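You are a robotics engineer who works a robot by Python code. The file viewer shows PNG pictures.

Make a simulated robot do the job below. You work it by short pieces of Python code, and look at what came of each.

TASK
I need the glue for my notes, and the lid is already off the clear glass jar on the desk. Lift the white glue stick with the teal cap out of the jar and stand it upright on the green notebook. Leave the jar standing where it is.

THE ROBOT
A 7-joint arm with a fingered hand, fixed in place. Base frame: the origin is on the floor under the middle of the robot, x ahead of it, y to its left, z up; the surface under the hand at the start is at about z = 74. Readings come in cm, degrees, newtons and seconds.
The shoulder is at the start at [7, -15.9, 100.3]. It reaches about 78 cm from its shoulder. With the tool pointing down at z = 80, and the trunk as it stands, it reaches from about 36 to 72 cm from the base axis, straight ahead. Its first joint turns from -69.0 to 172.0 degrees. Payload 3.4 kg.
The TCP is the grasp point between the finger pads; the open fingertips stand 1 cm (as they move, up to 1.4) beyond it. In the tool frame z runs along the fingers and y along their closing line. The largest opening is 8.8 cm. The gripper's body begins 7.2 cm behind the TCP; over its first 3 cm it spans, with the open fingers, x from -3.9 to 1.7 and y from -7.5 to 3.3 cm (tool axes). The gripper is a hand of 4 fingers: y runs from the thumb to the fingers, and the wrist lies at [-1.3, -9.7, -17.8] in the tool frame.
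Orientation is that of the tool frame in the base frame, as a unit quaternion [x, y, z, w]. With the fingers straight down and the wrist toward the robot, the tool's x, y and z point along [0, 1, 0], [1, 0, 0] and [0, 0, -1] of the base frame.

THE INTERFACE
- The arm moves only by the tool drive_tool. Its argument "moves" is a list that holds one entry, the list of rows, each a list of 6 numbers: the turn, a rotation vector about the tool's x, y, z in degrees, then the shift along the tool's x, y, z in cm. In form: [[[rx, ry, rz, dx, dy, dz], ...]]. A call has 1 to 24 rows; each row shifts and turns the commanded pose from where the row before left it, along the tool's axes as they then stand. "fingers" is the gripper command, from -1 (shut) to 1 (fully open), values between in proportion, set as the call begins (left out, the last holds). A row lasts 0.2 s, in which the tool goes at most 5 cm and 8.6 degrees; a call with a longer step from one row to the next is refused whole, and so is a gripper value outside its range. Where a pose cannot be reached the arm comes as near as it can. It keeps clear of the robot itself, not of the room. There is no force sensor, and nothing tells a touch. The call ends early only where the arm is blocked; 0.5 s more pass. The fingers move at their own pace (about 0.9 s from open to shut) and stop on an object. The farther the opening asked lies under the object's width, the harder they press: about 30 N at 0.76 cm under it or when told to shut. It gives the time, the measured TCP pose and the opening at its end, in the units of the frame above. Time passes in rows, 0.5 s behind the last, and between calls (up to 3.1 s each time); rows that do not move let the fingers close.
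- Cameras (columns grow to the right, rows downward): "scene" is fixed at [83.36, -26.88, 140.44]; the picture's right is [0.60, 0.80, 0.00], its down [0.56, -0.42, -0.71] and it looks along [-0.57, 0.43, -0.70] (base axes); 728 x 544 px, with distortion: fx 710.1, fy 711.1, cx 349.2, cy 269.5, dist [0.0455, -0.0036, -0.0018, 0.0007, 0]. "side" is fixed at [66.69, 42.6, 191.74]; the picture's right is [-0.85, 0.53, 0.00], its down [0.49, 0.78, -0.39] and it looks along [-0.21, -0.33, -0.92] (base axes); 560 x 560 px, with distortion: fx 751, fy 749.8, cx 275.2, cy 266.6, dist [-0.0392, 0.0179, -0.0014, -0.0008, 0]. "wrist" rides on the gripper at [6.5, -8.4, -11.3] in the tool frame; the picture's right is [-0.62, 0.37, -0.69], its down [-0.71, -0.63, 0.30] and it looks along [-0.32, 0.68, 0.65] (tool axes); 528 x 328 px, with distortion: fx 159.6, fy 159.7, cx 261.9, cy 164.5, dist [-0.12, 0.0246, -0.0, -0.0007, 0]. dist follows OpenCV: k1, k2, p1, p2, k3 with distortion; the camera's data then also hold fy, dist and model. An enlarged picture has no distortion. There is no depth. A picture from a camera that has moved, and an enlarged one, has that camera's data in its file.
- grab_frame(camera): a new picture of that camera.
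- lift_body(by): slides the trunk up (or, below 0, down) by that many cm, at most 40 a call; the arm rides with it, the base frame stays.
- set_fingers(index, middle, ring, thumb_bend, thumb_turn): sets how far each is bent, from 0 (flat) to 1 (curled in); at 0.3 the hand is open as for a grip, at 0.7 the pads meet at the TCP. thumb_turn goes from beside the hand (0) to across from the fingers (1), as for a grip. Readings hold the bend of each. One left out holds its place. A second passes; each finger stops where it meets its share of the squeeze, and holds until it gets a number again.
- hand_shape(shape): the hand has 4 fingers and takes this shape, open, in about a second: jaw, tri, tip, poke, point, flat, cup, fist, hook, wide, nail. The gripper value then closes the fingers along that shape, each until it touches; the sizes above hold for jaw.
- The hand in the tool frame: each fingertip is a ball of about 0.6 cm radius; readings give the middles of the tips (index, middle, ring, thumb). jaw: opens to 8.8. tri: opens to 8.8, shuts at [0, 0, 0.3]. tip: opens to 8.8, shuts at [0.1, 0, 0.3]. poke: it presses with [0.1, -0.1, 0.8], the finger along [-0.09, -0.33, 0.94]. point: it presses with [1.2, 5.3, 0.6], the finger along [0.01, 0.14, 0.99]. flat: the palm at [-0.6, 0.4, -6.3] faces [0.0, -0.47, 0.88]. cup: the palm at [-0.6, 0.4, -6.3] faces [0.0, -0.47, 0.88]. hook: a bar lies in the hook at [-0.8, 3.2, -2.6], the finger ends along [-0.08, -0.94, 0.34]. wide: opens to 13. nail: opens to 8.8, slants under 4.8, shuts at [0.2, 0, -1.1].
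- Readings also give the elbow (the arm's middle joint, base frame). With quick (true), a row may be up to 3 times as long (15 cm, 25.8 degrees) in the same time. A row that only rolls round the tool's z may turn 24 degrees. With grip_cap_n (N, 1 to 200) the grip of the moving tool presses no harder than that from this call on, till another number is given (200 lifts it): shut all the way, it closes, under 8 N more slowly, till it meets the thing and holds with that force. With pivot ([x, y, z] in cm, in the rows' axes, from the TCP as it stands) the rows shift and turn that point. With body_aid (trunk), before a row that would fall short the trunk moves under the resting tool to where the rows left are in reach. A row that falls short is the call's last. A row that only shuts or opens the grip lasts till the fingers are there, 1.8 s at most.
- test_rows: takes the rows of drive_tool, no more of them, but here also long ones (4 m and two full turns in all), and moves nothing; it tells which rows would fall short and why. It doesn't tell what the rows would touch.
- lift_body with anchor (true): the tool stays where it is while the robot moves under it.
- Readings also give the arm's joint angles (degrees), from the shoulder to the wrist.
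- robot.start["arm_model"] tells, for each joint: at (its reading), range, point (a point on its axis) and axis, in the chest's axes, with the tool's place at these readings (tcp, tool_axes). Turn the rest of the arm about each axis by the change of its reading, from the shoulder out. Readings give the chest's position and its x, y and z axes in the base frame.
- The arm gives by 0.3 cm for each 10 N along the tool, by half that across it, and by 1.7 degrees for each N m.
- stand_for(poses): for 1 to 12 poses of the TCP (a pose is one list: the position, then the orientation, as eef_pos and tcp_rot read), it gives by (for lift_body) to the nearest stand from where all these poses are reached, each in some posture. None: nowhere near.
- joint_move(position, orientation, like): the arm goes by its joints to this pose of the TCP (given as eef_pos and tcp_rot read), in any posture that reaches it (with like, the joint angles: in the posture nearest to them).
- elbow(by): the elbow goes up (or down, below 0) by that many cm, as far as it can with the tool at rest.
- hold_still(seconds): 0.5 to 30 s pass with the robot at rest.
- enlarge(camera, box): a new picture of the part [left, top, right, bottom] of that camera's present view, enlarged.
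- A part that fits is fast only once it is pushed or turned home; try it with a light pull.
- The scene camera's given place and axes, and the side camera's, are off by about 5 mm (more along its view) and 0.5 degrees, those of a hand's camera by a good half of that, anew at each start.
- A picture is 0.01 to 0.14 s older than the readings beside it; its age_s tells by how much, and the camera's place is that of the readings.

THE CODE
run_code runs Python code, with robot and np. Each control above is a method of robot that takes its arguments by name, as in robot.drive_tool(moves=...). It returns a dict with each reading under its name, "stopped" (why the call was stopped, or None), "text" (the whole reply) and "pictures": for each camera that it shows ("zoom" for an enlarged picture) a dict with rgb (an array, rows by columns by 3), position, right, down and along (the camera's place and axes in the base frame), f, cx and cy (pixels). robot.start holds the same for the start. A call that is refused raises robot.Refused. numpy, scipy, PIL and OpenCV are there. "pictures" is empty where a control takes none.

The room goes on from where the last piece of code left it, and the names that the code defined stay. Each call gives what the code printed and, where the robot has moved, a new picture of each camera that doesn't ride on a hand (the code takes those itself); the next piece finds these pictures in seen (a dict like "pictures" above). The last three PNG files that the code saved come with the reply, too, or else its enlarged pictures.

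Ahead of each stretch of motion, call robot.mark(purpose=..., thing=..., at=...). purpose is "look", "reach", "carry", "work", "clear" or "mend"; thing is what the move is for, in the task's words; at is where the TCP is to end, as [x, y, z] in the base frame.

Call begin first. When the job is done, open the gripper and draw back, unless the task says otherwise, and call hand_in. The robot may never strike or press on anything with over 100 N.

Request:
begin()

```text
The code runs in /workdir/runs/start0.
clock: 0.0
eef_pos: [54.78, -2.17, 102.24]
tcp_rot: [0.707, 0.707, 0.0, -0.001]
grip_width: 8.76
shape: jaw
bend: [0.3, 0.3, 0.3, 0.3, 0.97]
fingertips: [[0.52, 4.94, 0.17], [-0.81, 5.0, 0.34], [-2.18, 4.97, 0.05], [-0.07, -4.96, 0.08]]
joint angles: [156.1, 9.0, 33.1, 89.3, -47.9, -46.8, 47.5]
elbow: [20.39, -18.77, 124.91]
trunk travel left (down, up): [-62.5, 21.5]
chest position: [-0.01, -0.07, 100.31]
chest axes: [[1.0, -0.0002, -0.0006], [0.0002, 1.0, 0.0007], [0.0006, -0.0007, 1.0]]
at 0 s; pictures: scene, side
```

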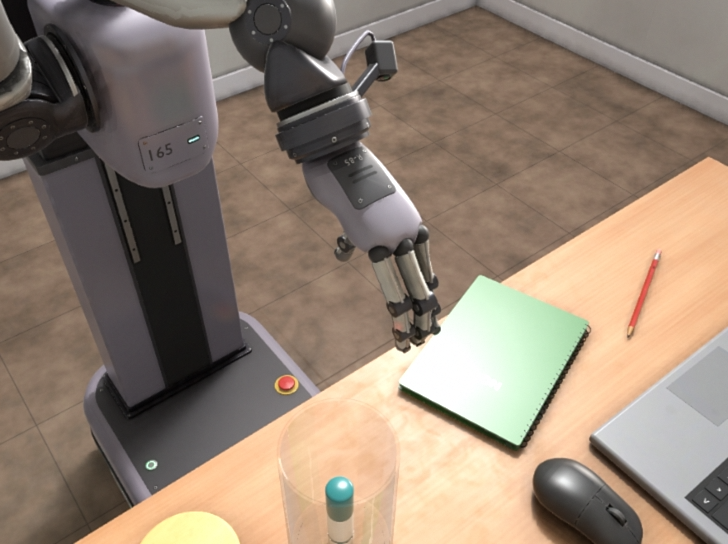

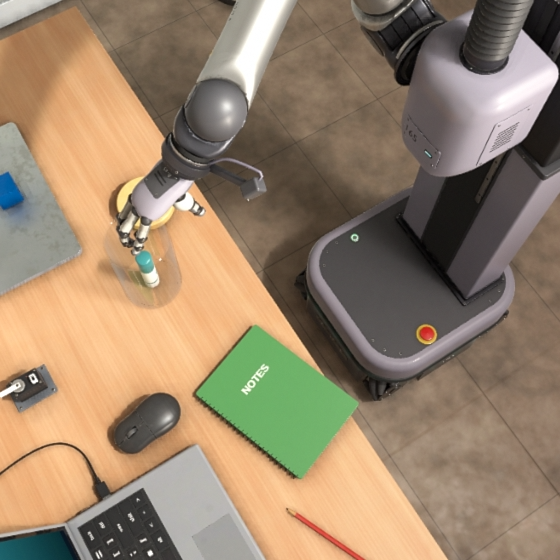

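```python
import numpy as np, cv2
from PIL import Image
print({k:(v if k!='pictures' else None) for k,v in robot.start.items()})
for k,p in robot.start['pictures'].items():
    print(k,{a:b for a,b in p.items() if a!='rgb'})
z1=robot.enlarge(camera='scene',box=[250,384,430,544])
z2=robot.enlarge(camera='side',box=[85,190,215,320])
for z in (z1,z2):
    p=z['pictures']['zoom']; print(p['rgb'].shape,{a:b for a,b in p.items() if a!='rgb'})
```

```text
{'stopped': None, 'text': 'clock: 0.0\neef_pos: [54.78, -2.17, 102.24]\ntcp_rot: [0.707, 0.707, 0.0, -0.001]\ngrip_width: 8.76\nshape: jaw\nbend: [0.3, 0.3, 0.3, 0.3, 0.97]\nfingertips: [[0.52, 4.94, 0.17], [-0.81, 5.0, 0.34], [-2.18, 4.97, 0.05], [-0.07, -4.96, 0.08]]\njoint angles: [156.1, 9.0, 33.1, 89.3, -47.9, -46.8, 47.5]\nelbow: [20.39, -18.77, 124.91]\ntrunk travel left (down, up): [-62.5, 21.5]\nchest position: [-0.01, -0.07, 100.31]\nchest axes: [[1.0, -0.0002, -0.0006], [0.0002, 1.0, 0.0007], [0.0006, -0.0007, 1.0]]', 'clock': 0.0, 'eef_pos': [54.78, -2.17, 102.24], 'tcp_rot': [0.707, 0.707, 0.0, -0.001], 'grip_width': 8.76, 'shape': 'jaw', 'bend': [0.3, 0.3, 0.3, 0.3, 0.97], 'fingertips': [[0.52, 4.94, 0.17], [-0.81, 5.0, 0.34], [-2.18, 4.97, 0.05], [-0.07, -4.96, 0.08]], 'joint angles': [156.1, 9.0, 33.1, 89.3, -47.9, -46.8, 47.5], 'elbow': [20.39, -18.77, 124.91], 'trunk travel left (down, up)': [-62.5, 21.5], 'chest position': [-0.01, -0.07, 100.31], 'chest axes': [[1.0, -0.0002, -0.0006], [0.0002, 1.0, 0.0007], [0.0006, -0.0007, 1.0]], 'pictures': None, 'arm_model': {'at': [156.11, 8.98, 33.15, 89.34, -47.85, -46.81, 47.52], 'range': [[-66.0, 170.0], [-23.0, 147.0], [-147.0, 147.0], [2.0, 144.0], [-164.0, 164.0], [-115.0, 115.0], [-172.0, 172.0]], 'point': [[6.94, -9.15, 0.04], [6.94, -15.81, 0.04], [10.3, -17.11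, 7.62], [20.41, -18.61, 24.57], [29.05, -14.04, 24.81], [45.05, -3.35, 19.83], [48.35, -3.35, 15.44]], 'axis': [[0.0, -1.0, 0.0007], [0.9145, -0.0003, -0.4045], [0.3996, -0.1554, 0.9034], [-0.4472, 0.8273, 0.3401], [0.8048, 0.5381, -0.2506], [0.5894, -0.675, 0.4438], [0.6016, 0.0001, -0.7988]], 'slides': [False, False, False, False, False, False, False], 'tcp': [54.73, -2.09, 2.05], 'tool_axes': [[-0.0005, 1.0, -0.0003], [1.0, 0.0005, -0.0003], [-0.0003, -0.0003, -1.0]]}}
scene {'position': array([ 83.36, -26.88, 140.44]), 'right': array([0.6009, 0.7993, 0.    ]), 'down': array([ 0.5624, -0.4229, -0.7105]), 'along': array([-0.5679,  0.427 , -0.7037]), 'f': 710.1, 'cx': 349.2, 'cy': 269.5, 'fy': 711.1, 'dist': array([ 0.0455, -0.0036, -0.0018,  0.0007,  0.    ]), 'model': 'radial', 'age_s': 0.119}
wrist {'position': array([ 46.5 ,   4.43, 113.58]), 'right': array([ 0.3704, -0.6197,  0.6919]), 'down': array([-0.6299, -0.715 , -0.3032]), 'along': array([ 0.6827, -0.3235, -0.6553]), 'f': 159.6, 'cx': 261.9, 'cy': 164.5, 'fy': 159.7, 'dist': array([-0.12  ,  0.0246, -0.    , -0.0007,  0.    ]), 'model': 'radial', 'age_s': 0.127}
side {'position': array([ 66.69,  42.6 , 191.74]), 'right': array([-0.8472,  0.5312,  0.    ]), 'down': array([ 0.488 ,  0.7784, -0.3949]), 'along': array([-0.2098, -0.3345, -0.9187]), 'f': 751.0, 'cx': 275.2, 'cy': 266.6, 'fy': 749.8, 'dist': array([-0.0392,  0.0179, -0.0014, -0.0008,  0.    ]), 'model': 'radial', 'age_s': 0.105}
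(543, 728, 3) {'position': array([ 83.36, -26.88, 140.44]), 'right': array([0.6009, 0.7993, 0.    ]), 'down': array([ 0.5624, -0.4229, -0.7105]), 'along': array([-0.5679,  0.427 , -0.7037]), 'f': 2429.7, 'cx': 395.4, 'cy': -391.0, 'age_s': 0.119}
(560, 560, 3) {'position': array([ 66.69,  42.6 , 191.74]), 'right': array([-0.8472,  0.5312,  0.    ]), 'down': array([ 0.488 ,  0.7784, -0.3949]), 'along': array([-0.2098, -0.3345, -0.9187]), 'f': 3222.1, 'cx': 818.1, 'cy': 329.4, 'age_s': 0.105}
at 0 s; pictures: 002_zoom.png, 003_zoom.png
```

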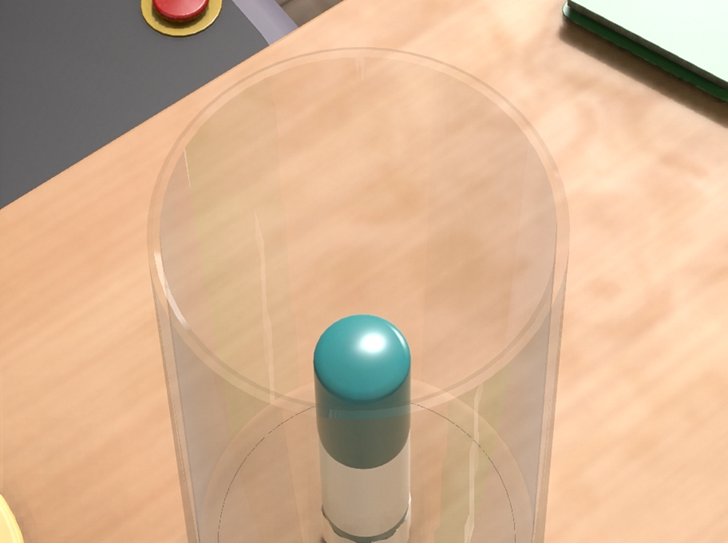

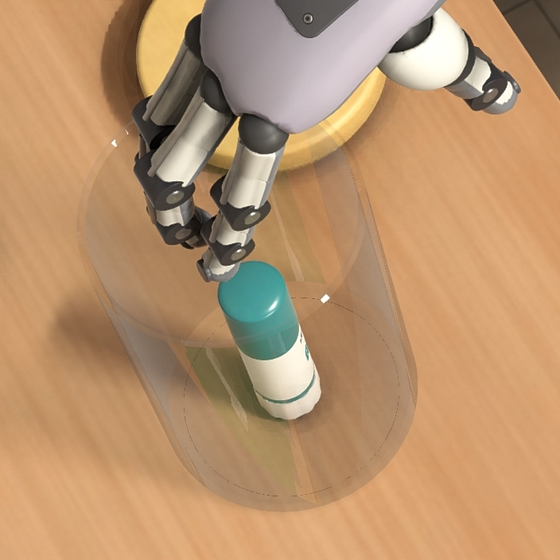

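```python
Z1=z1['pictures']['zoom']; Z2=z2['pictures']['zoom']
w=robot.grab_frame(camera='wrist')['pictures']['wrist']
Image.fromarray(w['rgb']).resize((1056,656),Image.LANCZOS).save('w0.png')
z3=robot.enlarge(camera='side',box=[180,310,370,500])['pictures']['zoom']
z4=robot.enlarge(camera='scene',box=[380,260,620,460])['pictures']['zoom']
Image.fromarray(z3['rgb']).save('z3.png');Image.fromarray(z4['rgb']).save('z4.png')
def ray(c,u,v):
    if 'dist' in c and c['dist'] is not None:
        K=np.array([[c['f'],0,c['cx']],[0,c.get('fy',c['f']),c['cy']],[0,0,1]])
        x,y=cv2.undistortPointsIter(np.array([[[u,v]]],float),K,np.array(c['dist']),None,None,(3,100,1e-9))[0,0]
    else:
        x=(u-c['cx'])/c['f'];y=(v-c['cy'])/c['f']
    d=c['right']*x+c['down']*y+c['along']; return np.array(c['position']),d/np.linalg.norm(d)
def proj(c,P):
    P=np.atleast_2d(P)-c['position']
    X=np.stack([P@c['right'],P@c['down'],P@c['along']],1)
    x=X[:,0]/X[:,2];y=X[:,1]/X[:,2]
    if 'dist' in c:
        k1,k2,p1,p2,k3=c['dist'];r2=x*x+y*y;s=1+k1*r2+k2*r2**2+k3*r2**3
        x,y=x*s+2*p1*x*y+p2*(r2+2*x*x),y*s+p1*(r2+2*y*y)+2*p2*x*y
    return np.stack([c['f']*x+c['cx'],c.get('fy',c['f'])*y+c['cy']],1)
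def tri(*obs):
    A=np.zeros((3,3));b=np.zeros(3);rs=[ray(*o) for o in obs]
    for o,d in rs:
        M=np.eye(3)-np.outer(d,d);A+=M;b+=M@o
    P=np.linalg.solve(A,b)
    return P,[np.linalg.norm(np.cross(P-o,d)) for o,d in rs]
def onz(c,u,v,z):
    o,d=ray(c,u,v);return o+d*(z-o[2])/d[2]
print('top',tri((Z1,362,355),(Z2,253,290)))
print('rim',tri((Z1,359,228),(Z2,222,225)))
print('base',onz(Z2,292,392,74.5),onz(Z2,292,395,74))
```

```text
top (array([58.62096003, -9.19627047, 83.61482884]), [np.float64(0.13415785023877616), np.float64(0.13415785023876878)])
rim (array([58.70874387, -9.15618237, 89.64080694]), [np.float64(0.24688100473634514), np.float64(0.24688100473633692)])
base [58.84474067 -8.79662351 74.5       ] [58.87213396 -8.90326224 74.        ]
at 0 s; pictures: w0.png, z3.png, z4.png
```

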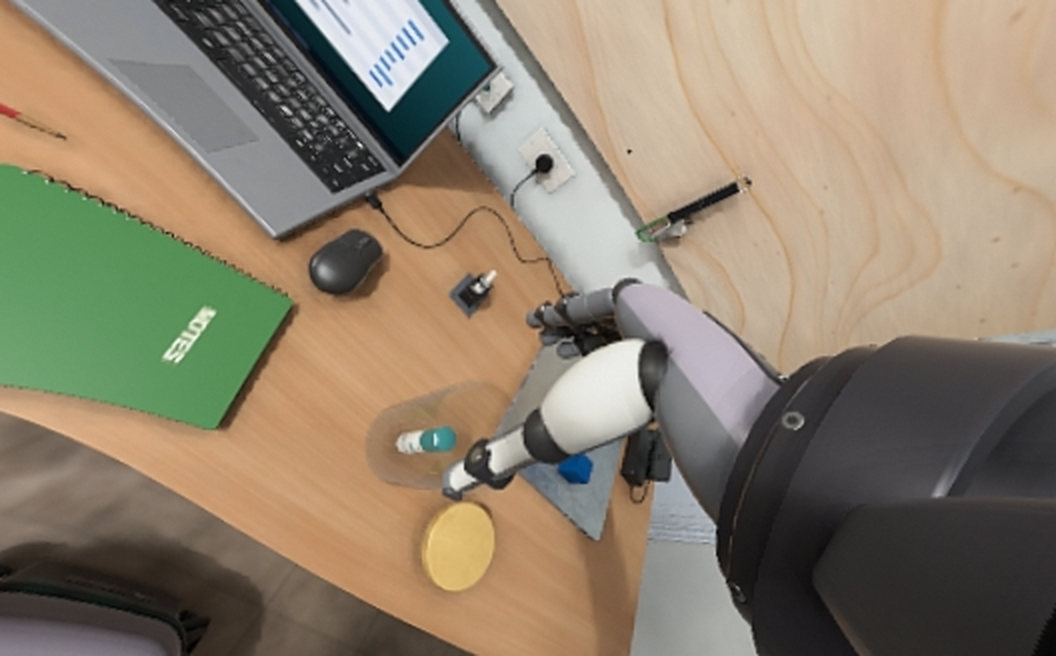

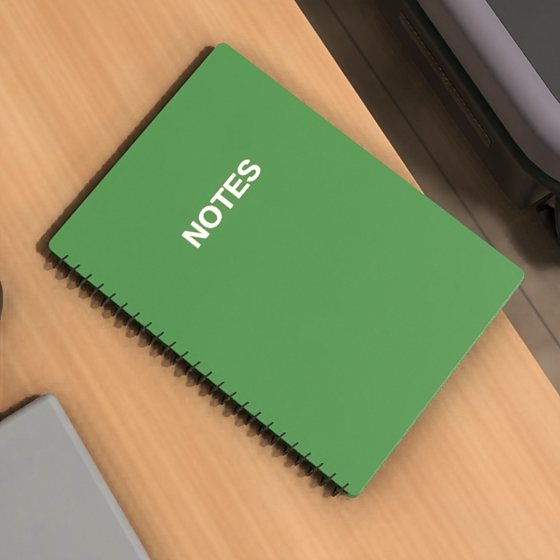

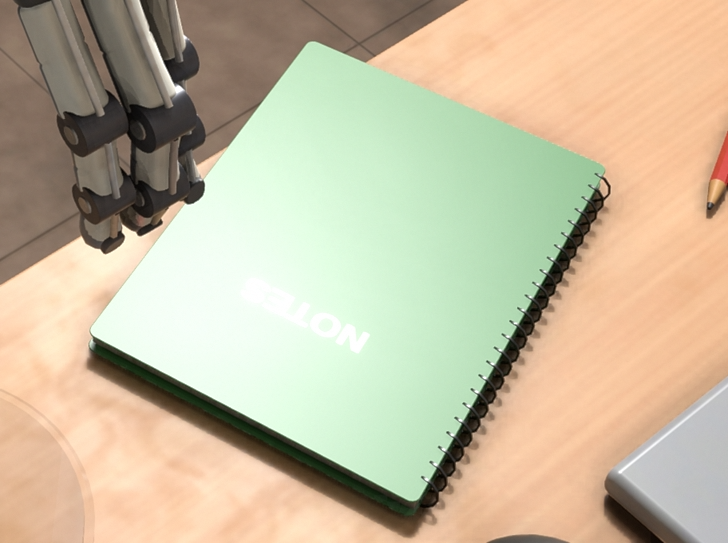

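```python
from scipy.optimize import least_squares
for a,b in [((221,40),(88,335)),((47,247),(419,505)),((355,499),(608,168)),((527,276),(310,39))]:
    print(tri((z3,*a),(z4,*b)))
def circ(c,r,n=720):
    t=np.linspace(0,2*np.pi,n);return np.stack([c[0]+r*np.cos(t),c[1]+r*np.sin(t),0*t+c[2]],1)
def draw(cam,curves,name,scale=2):
    im=cv2.resize(cam['rgb'],None,fx=scale,fy=scale,interpolation=cv2.INTER_CUBIC)
    for cu in curves:
        for p in proj(cam,cu)[::8]:
            cv2.circle(im,(int((p[0]+.5)*scale),int((p[1]+.5)*scale)),1,(0,0,255),-1)
    Image.fromarray(im).save(name)
pts1=[(360,47),(148,235),(570,230),(360,413),(200,112),(520,110)]
pts2=[(78,215),(222,346),(367,220),(110,300),(114,143),(325,299)]
def res(x):
    r=[]
    for cam,pts in((Z1,pts1[:4]),(Z2,pts2)):
        C=proj(cam,circ(x[:3],x[3],3000))
        for p in pts: r.append(np.min(np.linalg.norm(C-p,axis=1)))
    return r
s=least_squares(res,[58.7,-9.2,89.6,4.9],diff_step=1e-4);print(s.x,s.fun)
for P in [(58.6,-9.2,83.3)]:
    print(96/Z1['f']*((np.array(P)-Z1['position'])@Z1['along']),68/Z2['f']*((np.array(P)-Z2['position'])@Z2['along']))
cs=[circ(s.x[:3],s.x[3]),circ([*s.x[:2],74],s.x[3]),circ([58.62,-9.2,83.6],1.2),circ([58.62,-9.2,74.4],1.2)]
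draw(Z1,cs,'a.png');draw(Z2,cs,'b.png')
```

```text
(array([48.04628356,  6.68820007, 74.20416585]), [np.float64(0.09212583838993488), np.float64(0.09212583838993109)])
(array([62.15033076, 11.77735969, 74.29594294]), [np.float64(0.19227757810078291), np.float64(0.19227757810079021)])
(array([55.08993107, 31.74919363, 73.88806251]), [np.float64(0.24649637096537766), np.float64(0.2464963709653965)])
(array([40.85211826, 26.83498192, 73.76541629]), [np.float64(0.20538911476295055), np.float64(0.2053891147629517)])
[58.57410572 -9.2166226  90.12020479  4.95789559] [2.42396517 2.60356941 3.87642323 5.73143492 5.60075216 5.34677657
 0.21524454 3.70527332 1.7770982  0.76458678]
2.442572445980985 2.503981341361224
at 0 s; pictures: a.png, b.png
```

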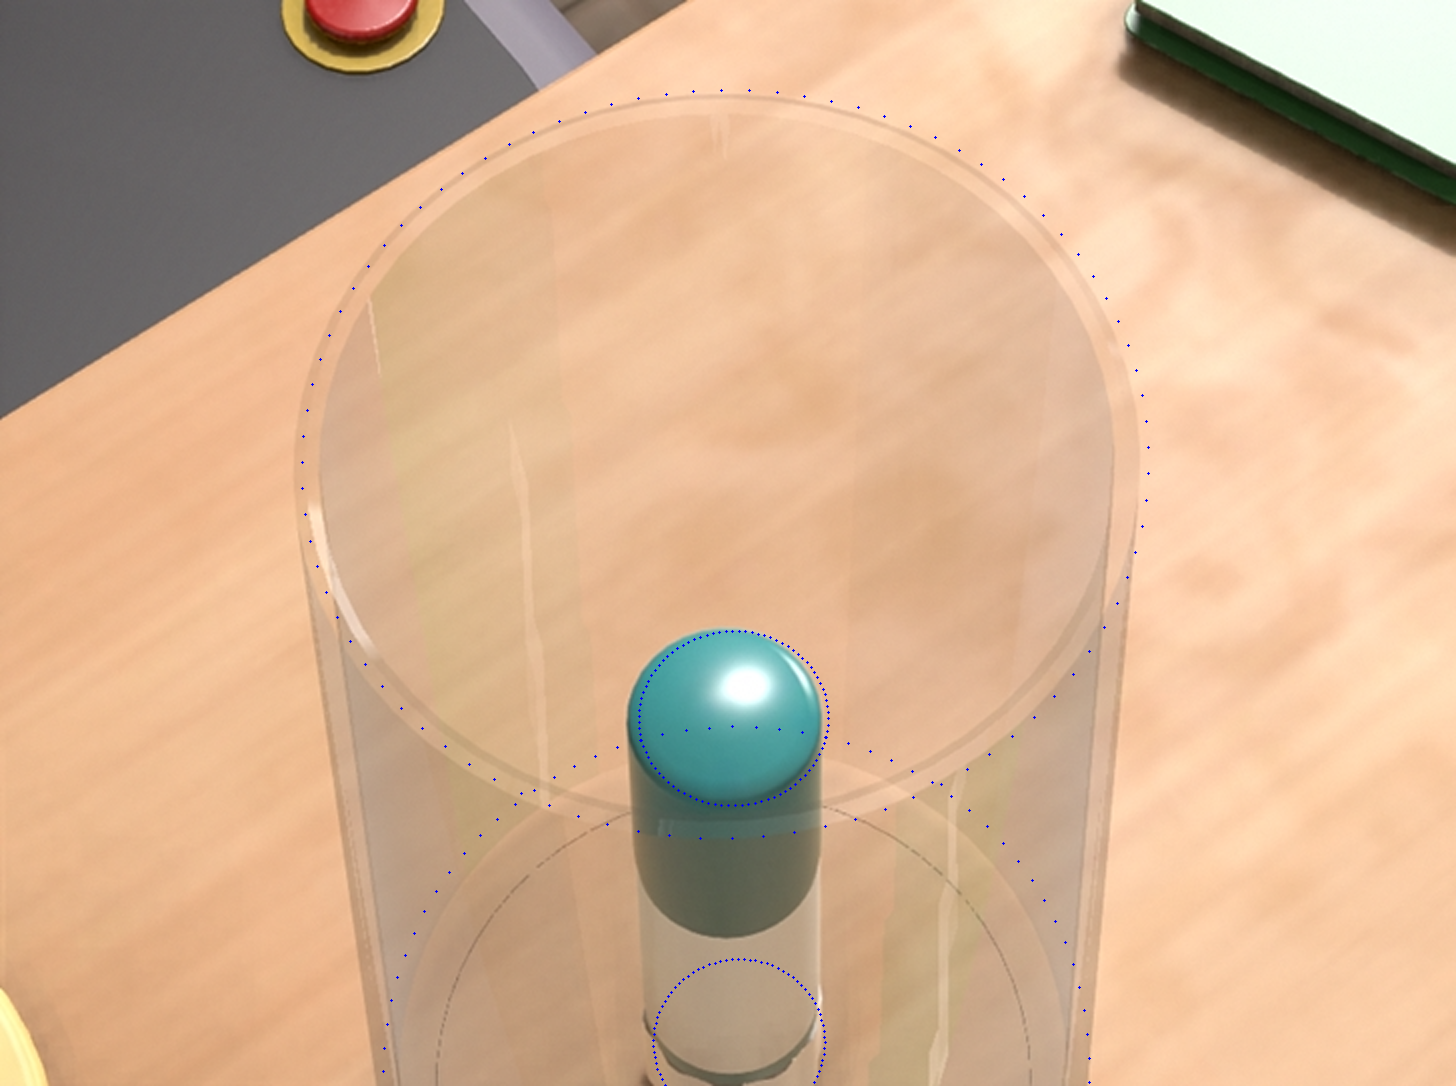

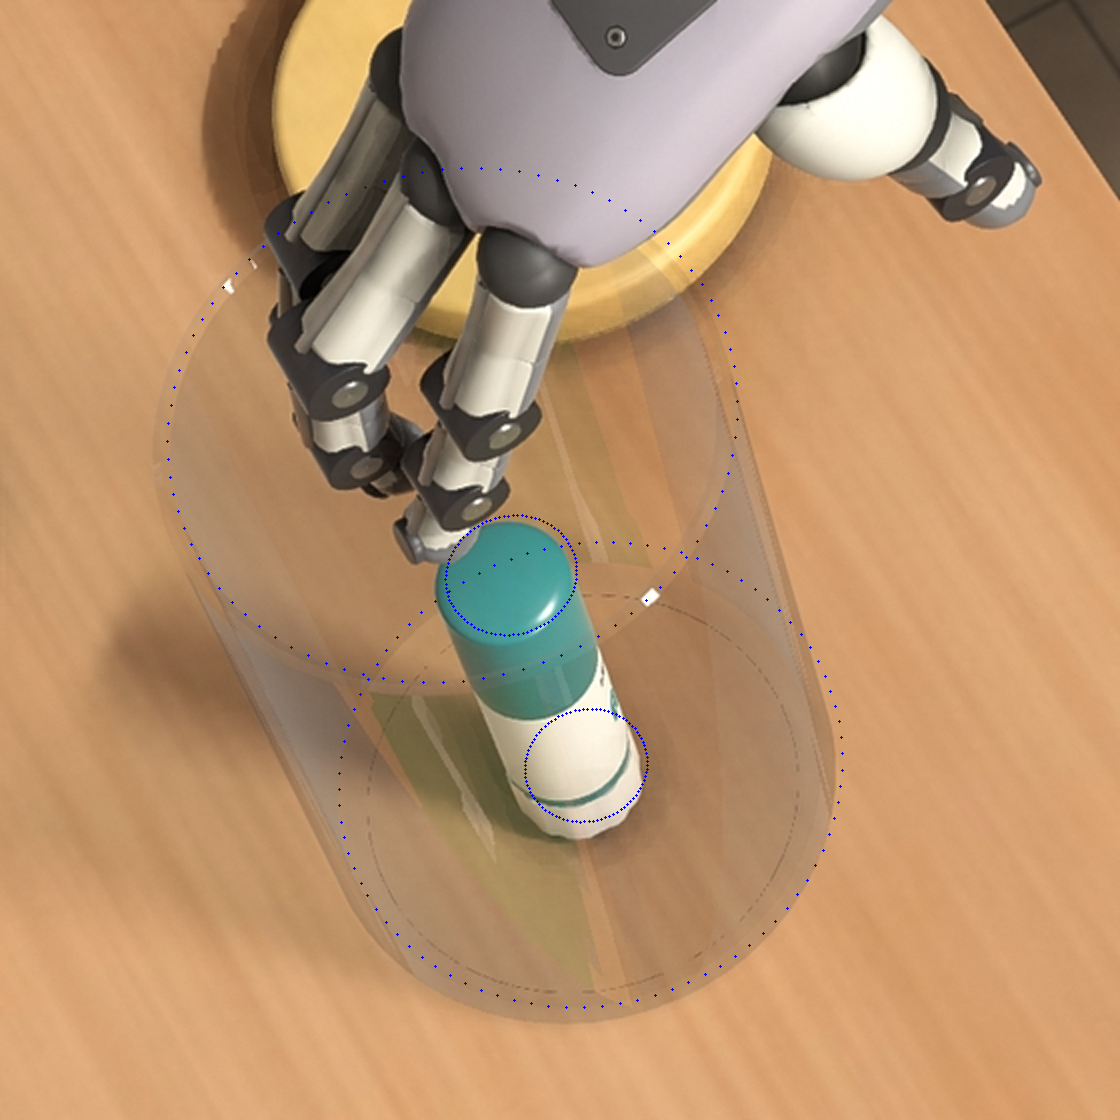

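```python
from scipy.spatial.transform import Rotation as R
st=robot.start
def pose(r): return np.array(r['eef_pos']),R.from_quat(r['tcp_rot'])
p0,R0=pose(st)
H1=robot.enlarge(camera='scene',box=[300,200,480,360])['pictures']['zoom']
H2=robot.enlarge(camera='side',box=[105,150,220,265])['pictures']['zoom']
def drawpts(cam,P,name,scale=2):
    im=cv2.resize(cam['rgb'],None,fx=scale,fy=scale,interpolation=cv2.INTER_CUBIC)
    for p in proj(cam,P):
        cv2.circle(im,(int((p[0]+.5)*scale),int((p[1]+.5)*scale)),3,(255,0,0),-1)
    Image.fromarray(im).save(name)
T=p0+R0.apply(np.array(st['fingertips']))
drawpts(H1,T,'a.png');drawpts(H2,T,'b.png')
W=robot.enlarge(camera='wrist',box=[200,110,400,270])['pictures']['zoom']
drawpts(W,T,'c.png')
print(proj(H1,T),proj(H2,T),proj(W,T))
```

```text
[[506.55376991 391.18836914]
 [460.35569622 426.8306841 ]
 [410.20083669 447.08839069]
 [205.97751571 146.32171062]] [[177.31208623 477.54481651]
 [153.38073165 443.63337802]
 [128.97626352 400.08966408]
 [483.17703382 286.79849647]] [[191.33326054 101.89987352]
 [201.97403671 116.69513867]
 [217.17933313 130.18798544]
 [119.09040515 258.27321446]]
at 0 s; pictures: a.png, b.png, c.png
```

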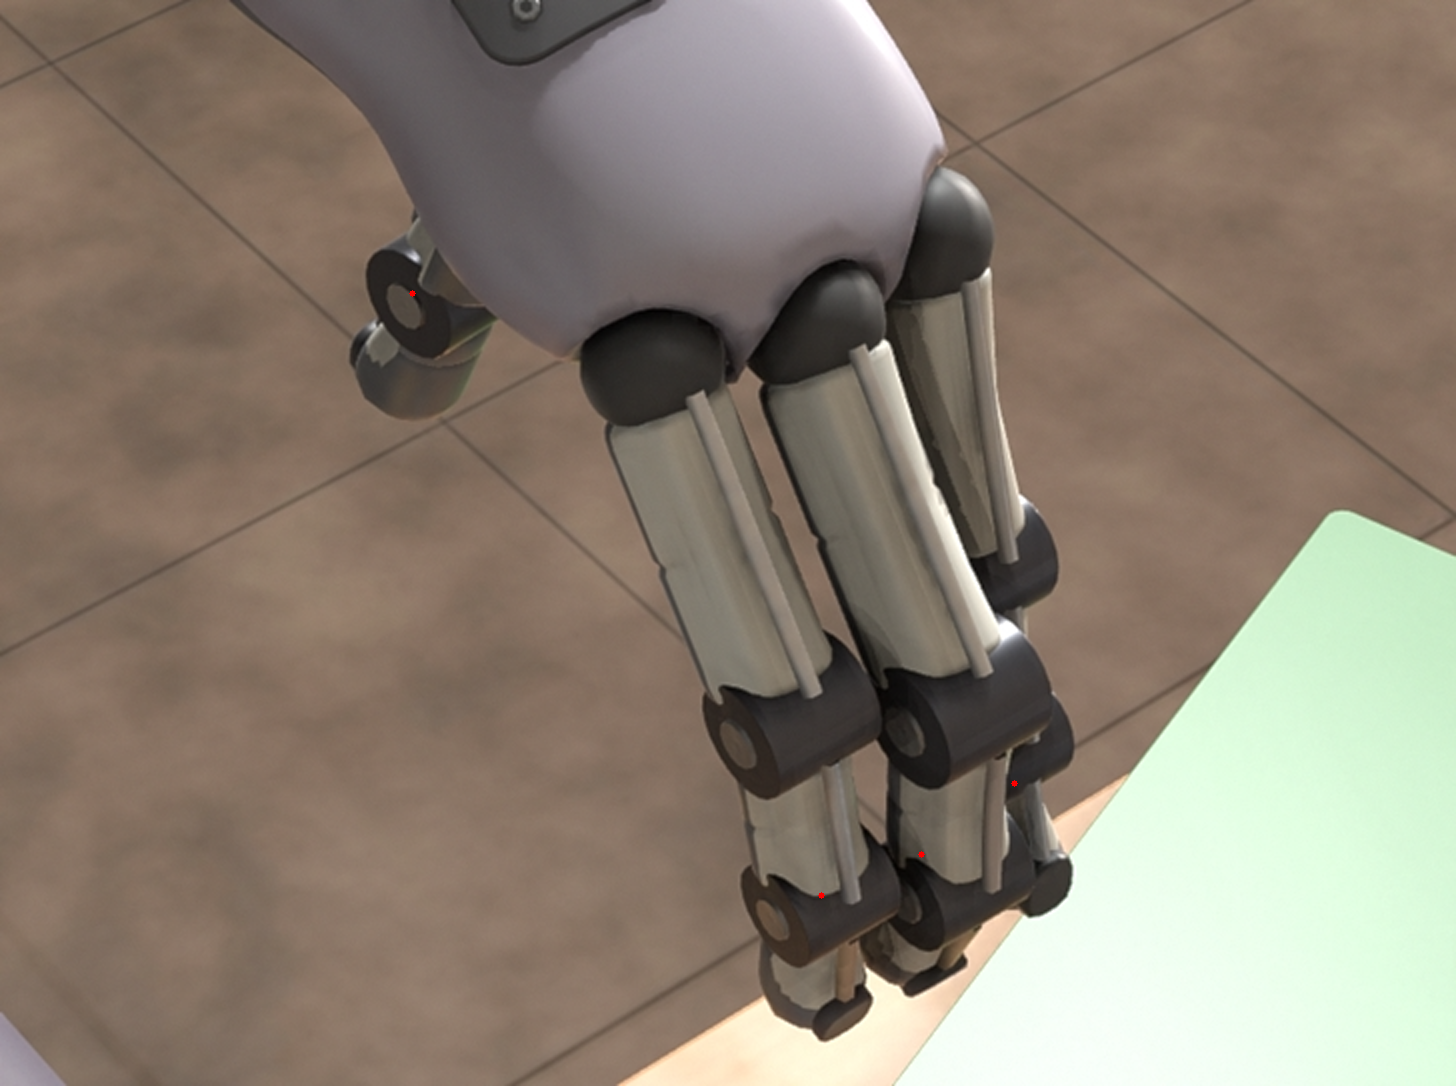

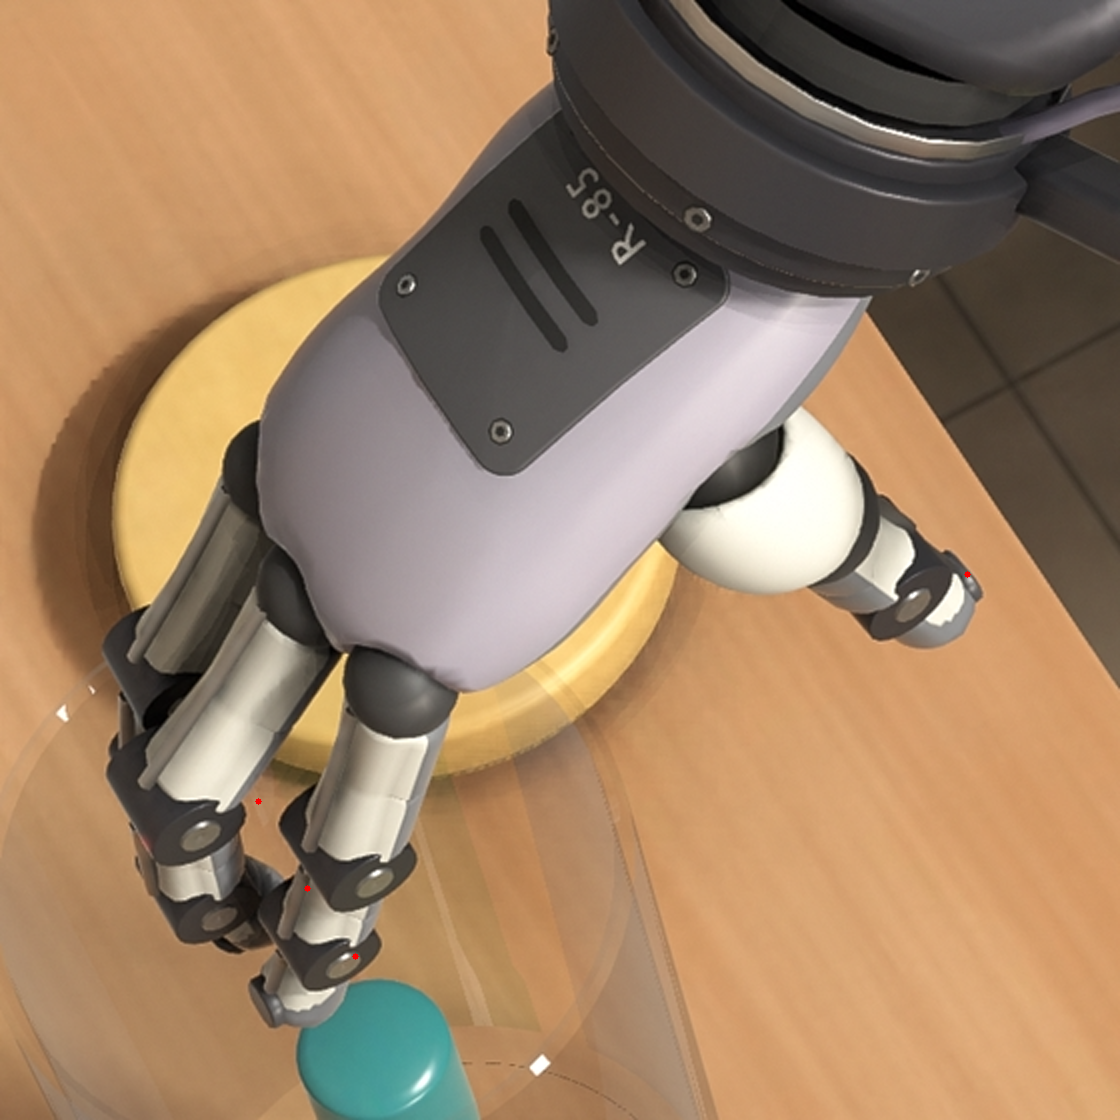

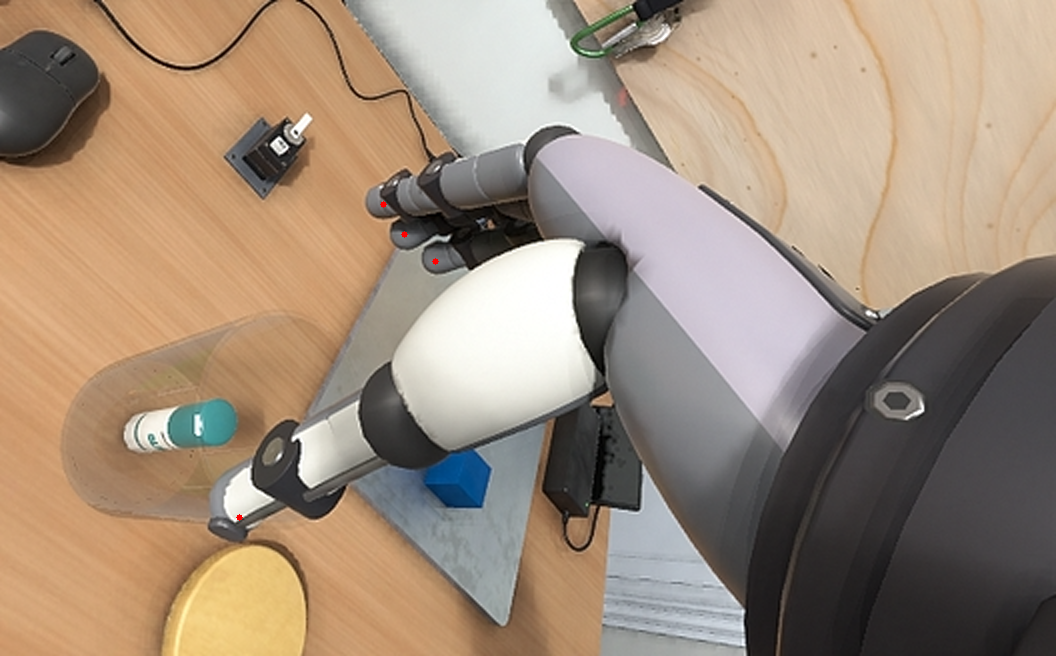

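```python
def zoom(cam,box,name=None,scale=2):
    z=robot.enlarge(camera=cam,box=box)['pictures']['zoom']
    if name: Image.fromarray(cv2.resize(z['rgb'],None,fx=scale,fy=scale,interpolation=cv2.INTER_CUBIC)).save(name)
    return z
W2=zoom('wrist',[175,180,275,260],'a.png')
W3=zoom('wrist',[10,50,190,230],'b.png')
H3=zoom('scene',[290,110,450,260],'c.png')
```

```text
at 0 s; pictures: a.png, b.png, c.png
```

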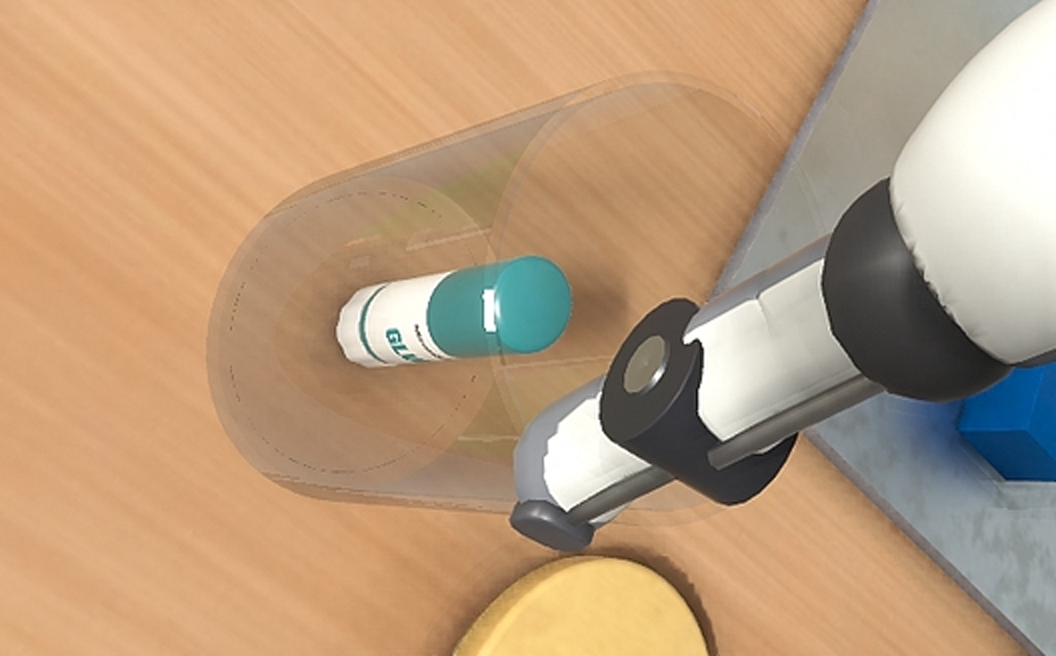

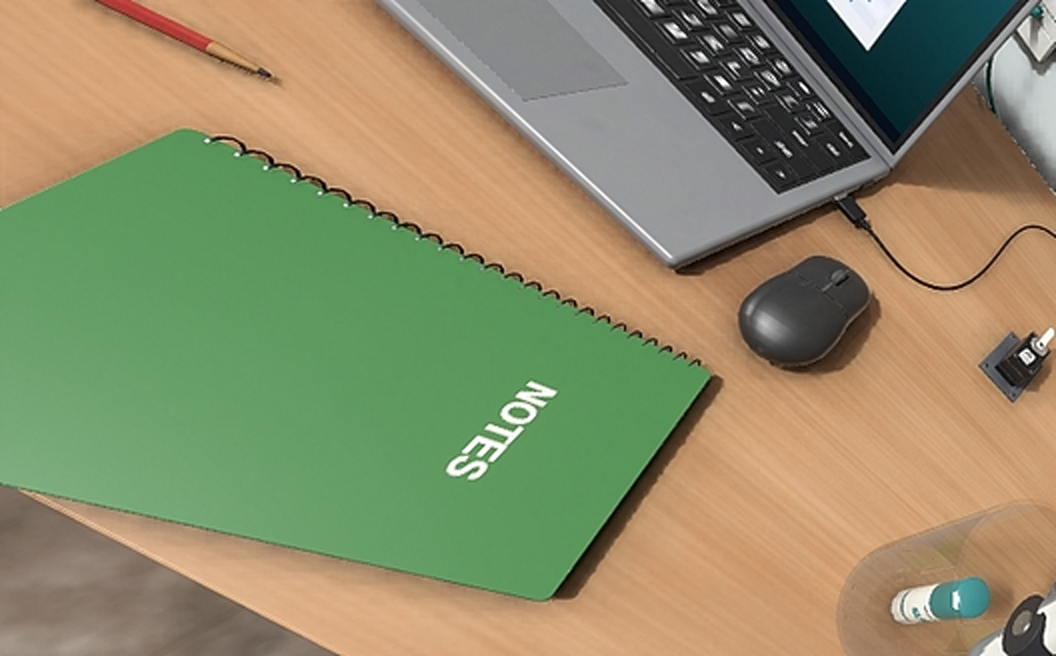

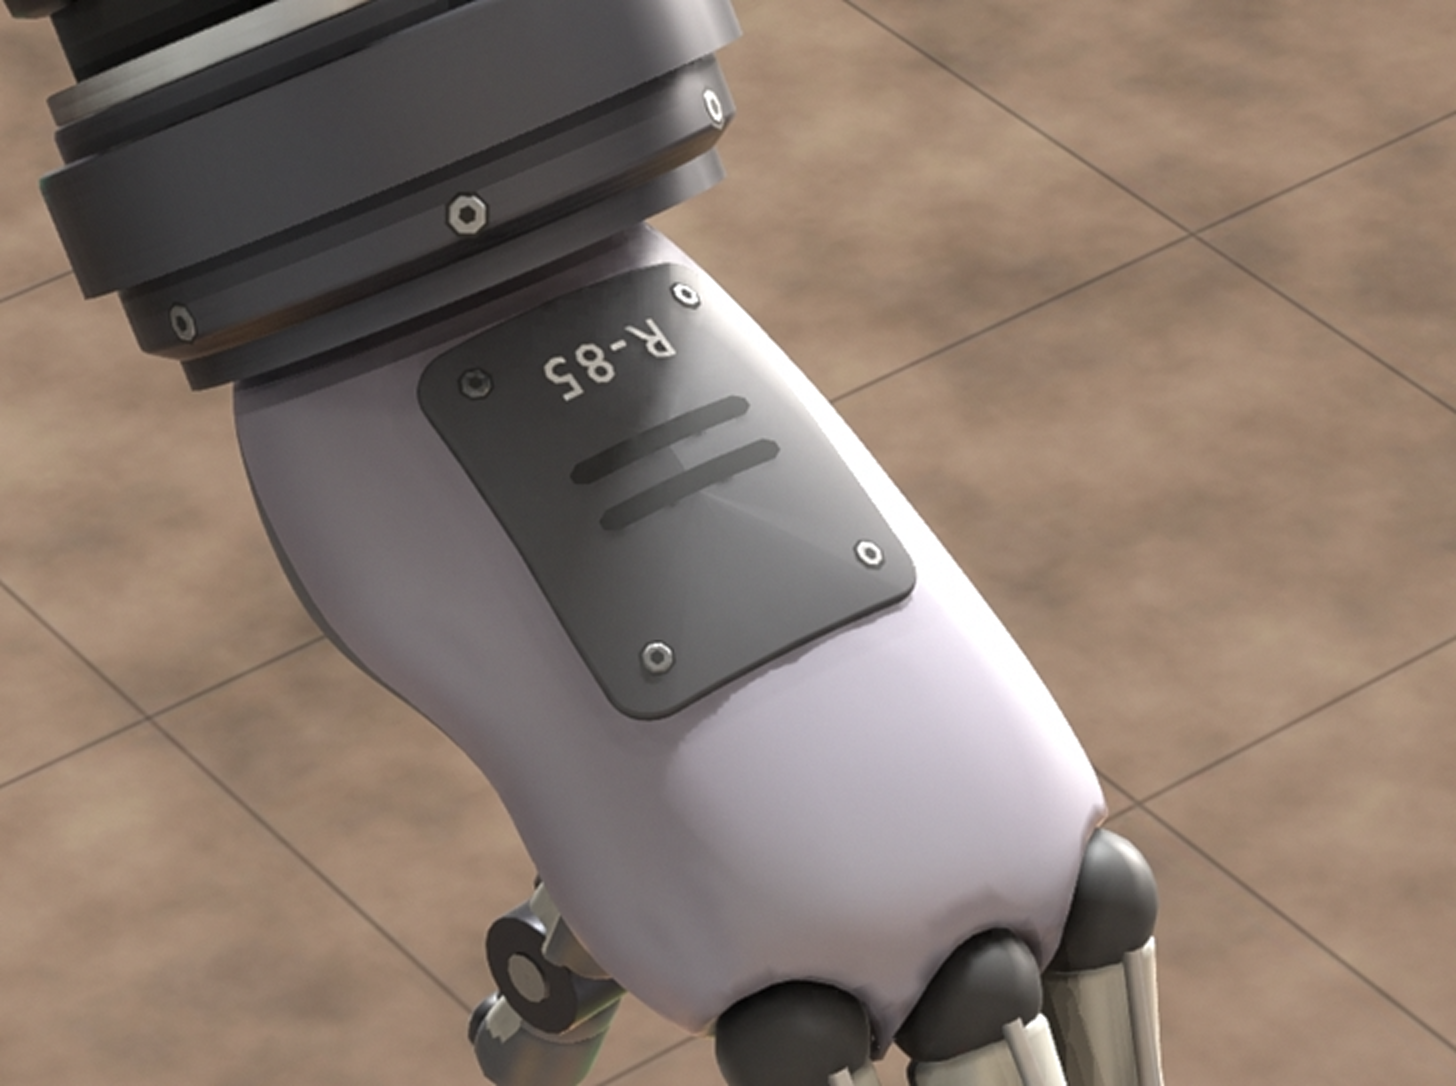

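```python
def tag(c,n,Rt=None): c['name']=n; c['Rt']=Rt; return c
for c in (Z1,z4,H1,H3): tag(c,'scene')
for c in (Z2,z3,H2): tag(c,'side')
for c in (W,W2,W3): tag(c,'wrist',R0)
S0=tag(dict(st['pictures']['scene']),'scene'); D0=tag(dict(st['pictures']['side']),'side')
idx={'scene':0,'side':1,'wrist':2}
def corr(c,x):
    i=idx[c['name']];dp=x[6*i:6*i+3];dr=np.radians(x[6*i+3:6*i+6])
    if c['name']=='wrist': dp=c['Rt'].apply(dp);dr=c['Rt'].apply(dr)
    Q=R.from_rotvec(dr);d=dict(c);d['position']=np.array(c['position'])+dp
    for k in('right','down','along'): d[k]=Q.apply(c[k])
    return d
h=lambda u,v:(u/2-.25,v/2-.25)
# known: (cam,uv,P,sigma px)
known=[(H1,h(812,978),T[2],4),(H1,h(908,943),T[1],5),(H1,h(415,366),T[3],4),
 (H2,h(310,992),T[0],4),(H2,h(935,608),T[3],4),
 (W,h(384,200),T[0],1.5),(W,h(408,233),T[1],1.5),(W,h(440,257),T[2],1.5),(W2,h(572,470),T[3],5)]
free={'top':[(Z1,h(724,708),2),(Z2,h(506,578),2),(W2,h(535,304),2)],
 'n1':[(z3,(221,40),1.5),(z4,(88,335),1.5),(W3,h(549,602),1.5)],
 'n2':[(z3,(47,247),1.5),(z4,(419,505),1.5),(W3,h(713,372),1.5)],
 'n3':[(z3,(355,499),1.5),(z4,(608,168),1.5),(W3,h(186,124),2)],
 'n4':[(z3,(527,276),1.5),(z4,(310,39),1.5)],
 'pen':[(z4,(709,210),1.5),(W3,h(274,77),1),(D0,(286.5,507.5),1)],
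 's1':[(H3,h(657,657),1),(H2,h(406,285),1)],
 's2':[(H3,h(869,552),1),(H2,h(501,431),1)],
 's3':[(H3,h(686,294),1),(H2,h(685,274),1)],
 's4':[(H3,h(713,105),1),(H2,h(698,218),1)],
 's5':[(H3,h(467,214),1),(H2,h(553,41),1.5)],
 'ipip':[(H2,h(374,881),1),(W,h(435,166),1.5)],
 'idip':[(H2,h(342,964),1),(W,h(394,182),1.5)],
 'tip_ip':[(H2,h(912,603),1),(W2,h(645,364),1.5)],
 'inail':[(H1,h(1048,885),3),(H2,h(265,1002),3)],
 'tnail':[(H2,h(962,575),3),(W2,h(552,526),3)],
}
def BA(known,free,extra=None):
    names=list(free)
    P0=np.array([tri(*[(c,*uv) for c,uv,s in free[n]])[0] for n in names])
    def f(x):
        r=[]
        for i,(sp,sr) in enumerate([(.4,.35),(.4,.35),(.2,.2)]):
            r+=list(x[6*i:6*i+3]/sp)+list(x[6*i+3:6*i+6]/sr)
        for c,uv,P,s in known: r+=list((proj(corr(c,x),P)[0]-uv)/s)
        for j,n in enumerate(names):
            for c,uv,s in free[n]: r+=list((proj(corr(c,x),x[18+3*j:21+3*j])[0]-uv)/s)
        return np.array(r)
    s=least_squares(f,np.r_[np.zeros(18),P0.ravel()],loss='soft_l1')
    cov=np.linalg.inv(s.jac.T@s.jac)
    return s,{n:(s.x[18+3*j:21+3*j],np.sqrt(np.diag(cov))[18+3*j:21+3*j]) for j,n in enumerate(names)}
np.set_printoptions(precision=2,suppress=True,linewidth=150)
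s,PP=BA(known,free);X=s.x[:18]
print(X.reshape(3,6));print(s.fun[18:])
for n,(P,e) in PP.items(): print(n,P,e,R0.inv().apply(P-p0))
```

```text
[[-0.12  0.19  0.86 -0.08  0.23 -0.18]
 [-0.37 -0.02 -0.27 -0.06  0.17 -0.12]
 [-0.11 -0.22 -0.1   0.08  0.16 -0.21]]
[ 0.22 -0.54  0.52 -1.1  -1.01  0.6  -0.18 -1.46 -1.5  -1.4  -0.21  0.06 -1.17 -1.1  -1.78 -0.15  0.44  0.45 -0.07  0.02  0.11  0.04  0.11 -0.13
 -0.36  0.39 -0.5  -0.15 -0.23 -0.39 -0.29  0.23 -0.35 -0.06 -0.21 -0.55  0.32 -0.17  0.31 -0.08  0.25  0.43  0.38 -0.66  0.59  0.31 -0.12  0.12
 -0.23 -0.11 -0.73  0.07  0.17  0.1   0.12 -0.26  0.26  0.15  0.17 -0.38 -0.17 -0.1  -0.1   0.24 -0.25 -0.15 -0.14  0.37  0.03  0.02  0.03 -0.08
  0.04  0.08  0.24  0.15 -0.01 -0.02 -0.07 -0.04  0.21  0.58  0.51  0.33  0.15  0.09  0.12 -0.19 -0.01 -0.04 -0.02 -0.02]
top [57.99 -8.92 84.17] [0.09 0.1  0.18] [-6.78  3.24 18.05]
n1 [47.55  6.94 75.  ] [0.12 0.12 0.28] [ 9.07 -7.19 27.27]
n2 [61.63 11.97 75.04] [0.13 0.13 0.25] [14.1   6.89 27.21]
n3 [54.69 31.82 74.88] [0.17 0.19 0.3 ] [33.95 -0.06 27.41]
n4 [40.52 26.97 74.81] [0.18 0.19 0.34] [ 29.1  -14.23  27.49]
pen [58.77 34.01 74.19] [0.18 0.22 0.31] [36.14  4.03 28.09]
s1 [ 54.93  -4.5  112.09] [0.08 0.06 0.11] [-2.32  0.13 -9.85]
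s2 [ 54.91  -2.04 112.1 ] [0.08 0.07 0.11] [ 0.14  0.12 -9.86]
s3 [ 52.15  -2.03 113.39] [0.09 0.07 0.11] [  0.15  -2.65 -11.15]
s4 [ 51.96  -1.6  115.18] [0.09 0.07 0.12] [  0.58  -2.84 -12.93]
s5 [ 52.27  -4.59 115.4 ] [0.1  0.07 0.12] [ -2.4   -2.53 -13.16]
ipip [ 58.56  -0.87 105.27] [0.07 0.09 0.13] [ 1.3   3.78 -3.03]
idip [ 59.31  -1.06 103.21] [0.07 0.09 0.14] [ 1.11  4.53 -0.97]
tip_ip [ 50.34  -1.28 104.04] [0.06 0.11 0.17] [ 0.89 -4.44 -1.79]
inail [ 60.36  -1.61 102.22] [0.09 0.08 0.13] [0.56 5.58 0.01]
tnail [ 49.24  -2.12 102.43] [0.08 0.17 0.29] [ 0.05 -5.54 -0.18]
at 0 s; pictures: none, as the robot has not moved
```

```python
C=lambda c:corr(c,X)
rimpts=[(Z1,[h(720,94),h(295,465),h(1140,460),h(720,828),h(400,228),h(1030,212)]),(Z2,[h(154,455),h(440,697),h(228,286),h(735,440)]),(W2,[h(655,69),h(490,270),h(660,526),h(790,150)])]
def cres(x,sets):
    r=[]
    for cam,pts in sets:
        cam=C(cam);Cc=proj(cam,circ(x[:3],x[3],6000))
        for p in pts: r.append(np.min(np.linalg.norm(Cc-p,axis=1)))
    return r
s2=least_squares(cres,[58,-8.9,90.4,4.9],diff_step=1e-4,args=(rimpts,),loss='soft_l1');print(s2.x,s2.fun)
J=s2.x
top=PP['top'][0]
cs=[circ(J[:3],J[3]),circ(J[:3],J[3]-.3),circ([*J[:2],73.8],J[3]),circ(top,1.23),circ([*top[:2],74.2],1.23)]
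draw(C(Z1),cs,'a.png');draw(C(Z2),cs,'b.png');draw(C(W2),cs,'c.png')
def tt(*obs):
    P,e=tri(*[(C(c),*uv) for c,uv in obs]);return R0.inv().apply(P-p0),np.round(e,2)
print('index mcp',tt((H1,h(935,232)),(H2,h(400,690)),(W,h(552,155))))
print('mid mcp',tt((H1,h(820,325)),(H2,h(305,595))))
print('ring mcp',tt((H1,h(652,365)),(H2,h(268,475))))
print('mid pip',tt((H1,h(965,705)),(H2,h(175,805))))
print('ring pip',tt((H1,h(792,715)),(H2,h(160,672))))
print('index pip',tt((H1,h(985,565)),(H2,h(347,850))))
print('mid dip',tt((H1,h(960,885)),(H2,h(200,895))))
print('thumb cmc',tt((W,h(600,310)),(H2,h(730,455))))
print('thumb mcp',tt((W,h(410,415)),(H2,h(835,535))))
print('thumb ip',tt((W2,h(698,402)),(H2,h(900,590)),(H1,h(440,290))))
```

```text
[58.   -8.88 90.52  4.96] [0.3  2.86 0.71 2.48 0.08 0.24 3.79 1.65 0.52 0.17 0.37 2.87 0.25 1.48]
index mcp (array([ 1.02,  2.46, -6.65]), array([0.14, 0.11, 0.14]))
mid mcp (array([-0.79,  2.93, -6.88]), array([0.03, 0.03]))
ring mcp (array([-2.52,  2.5 , -7.  ]), array([0.06, 0.06]))
mid pip (array([-0.8 ,  5.46, -3.57]), array([0.04, 0.04]))
ring pip (array([-2.46,  4.74, -3.9 ]), array([0.05, 0.05]))
index pip (array([ 0.85,  3.88, -3.29]), array([0., 0.]))
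mid dip (array([-0.8 ,  5.63, -0.99]), array([0.03, 0.03]))
thumb cmc (array([ 0.9 , -2.45, -7.98]), array([0.04, 0.04]))
thumb mcp (array([ 0.73, -3.64, -4.62]), array([0.16, 0.16]))
thumb ip (array([ 0.2 , -4.43, -1.49]), array([0.2 , 0.25, 0.14]))
at 0 s; pictures: a.png, b.png, c.png
```

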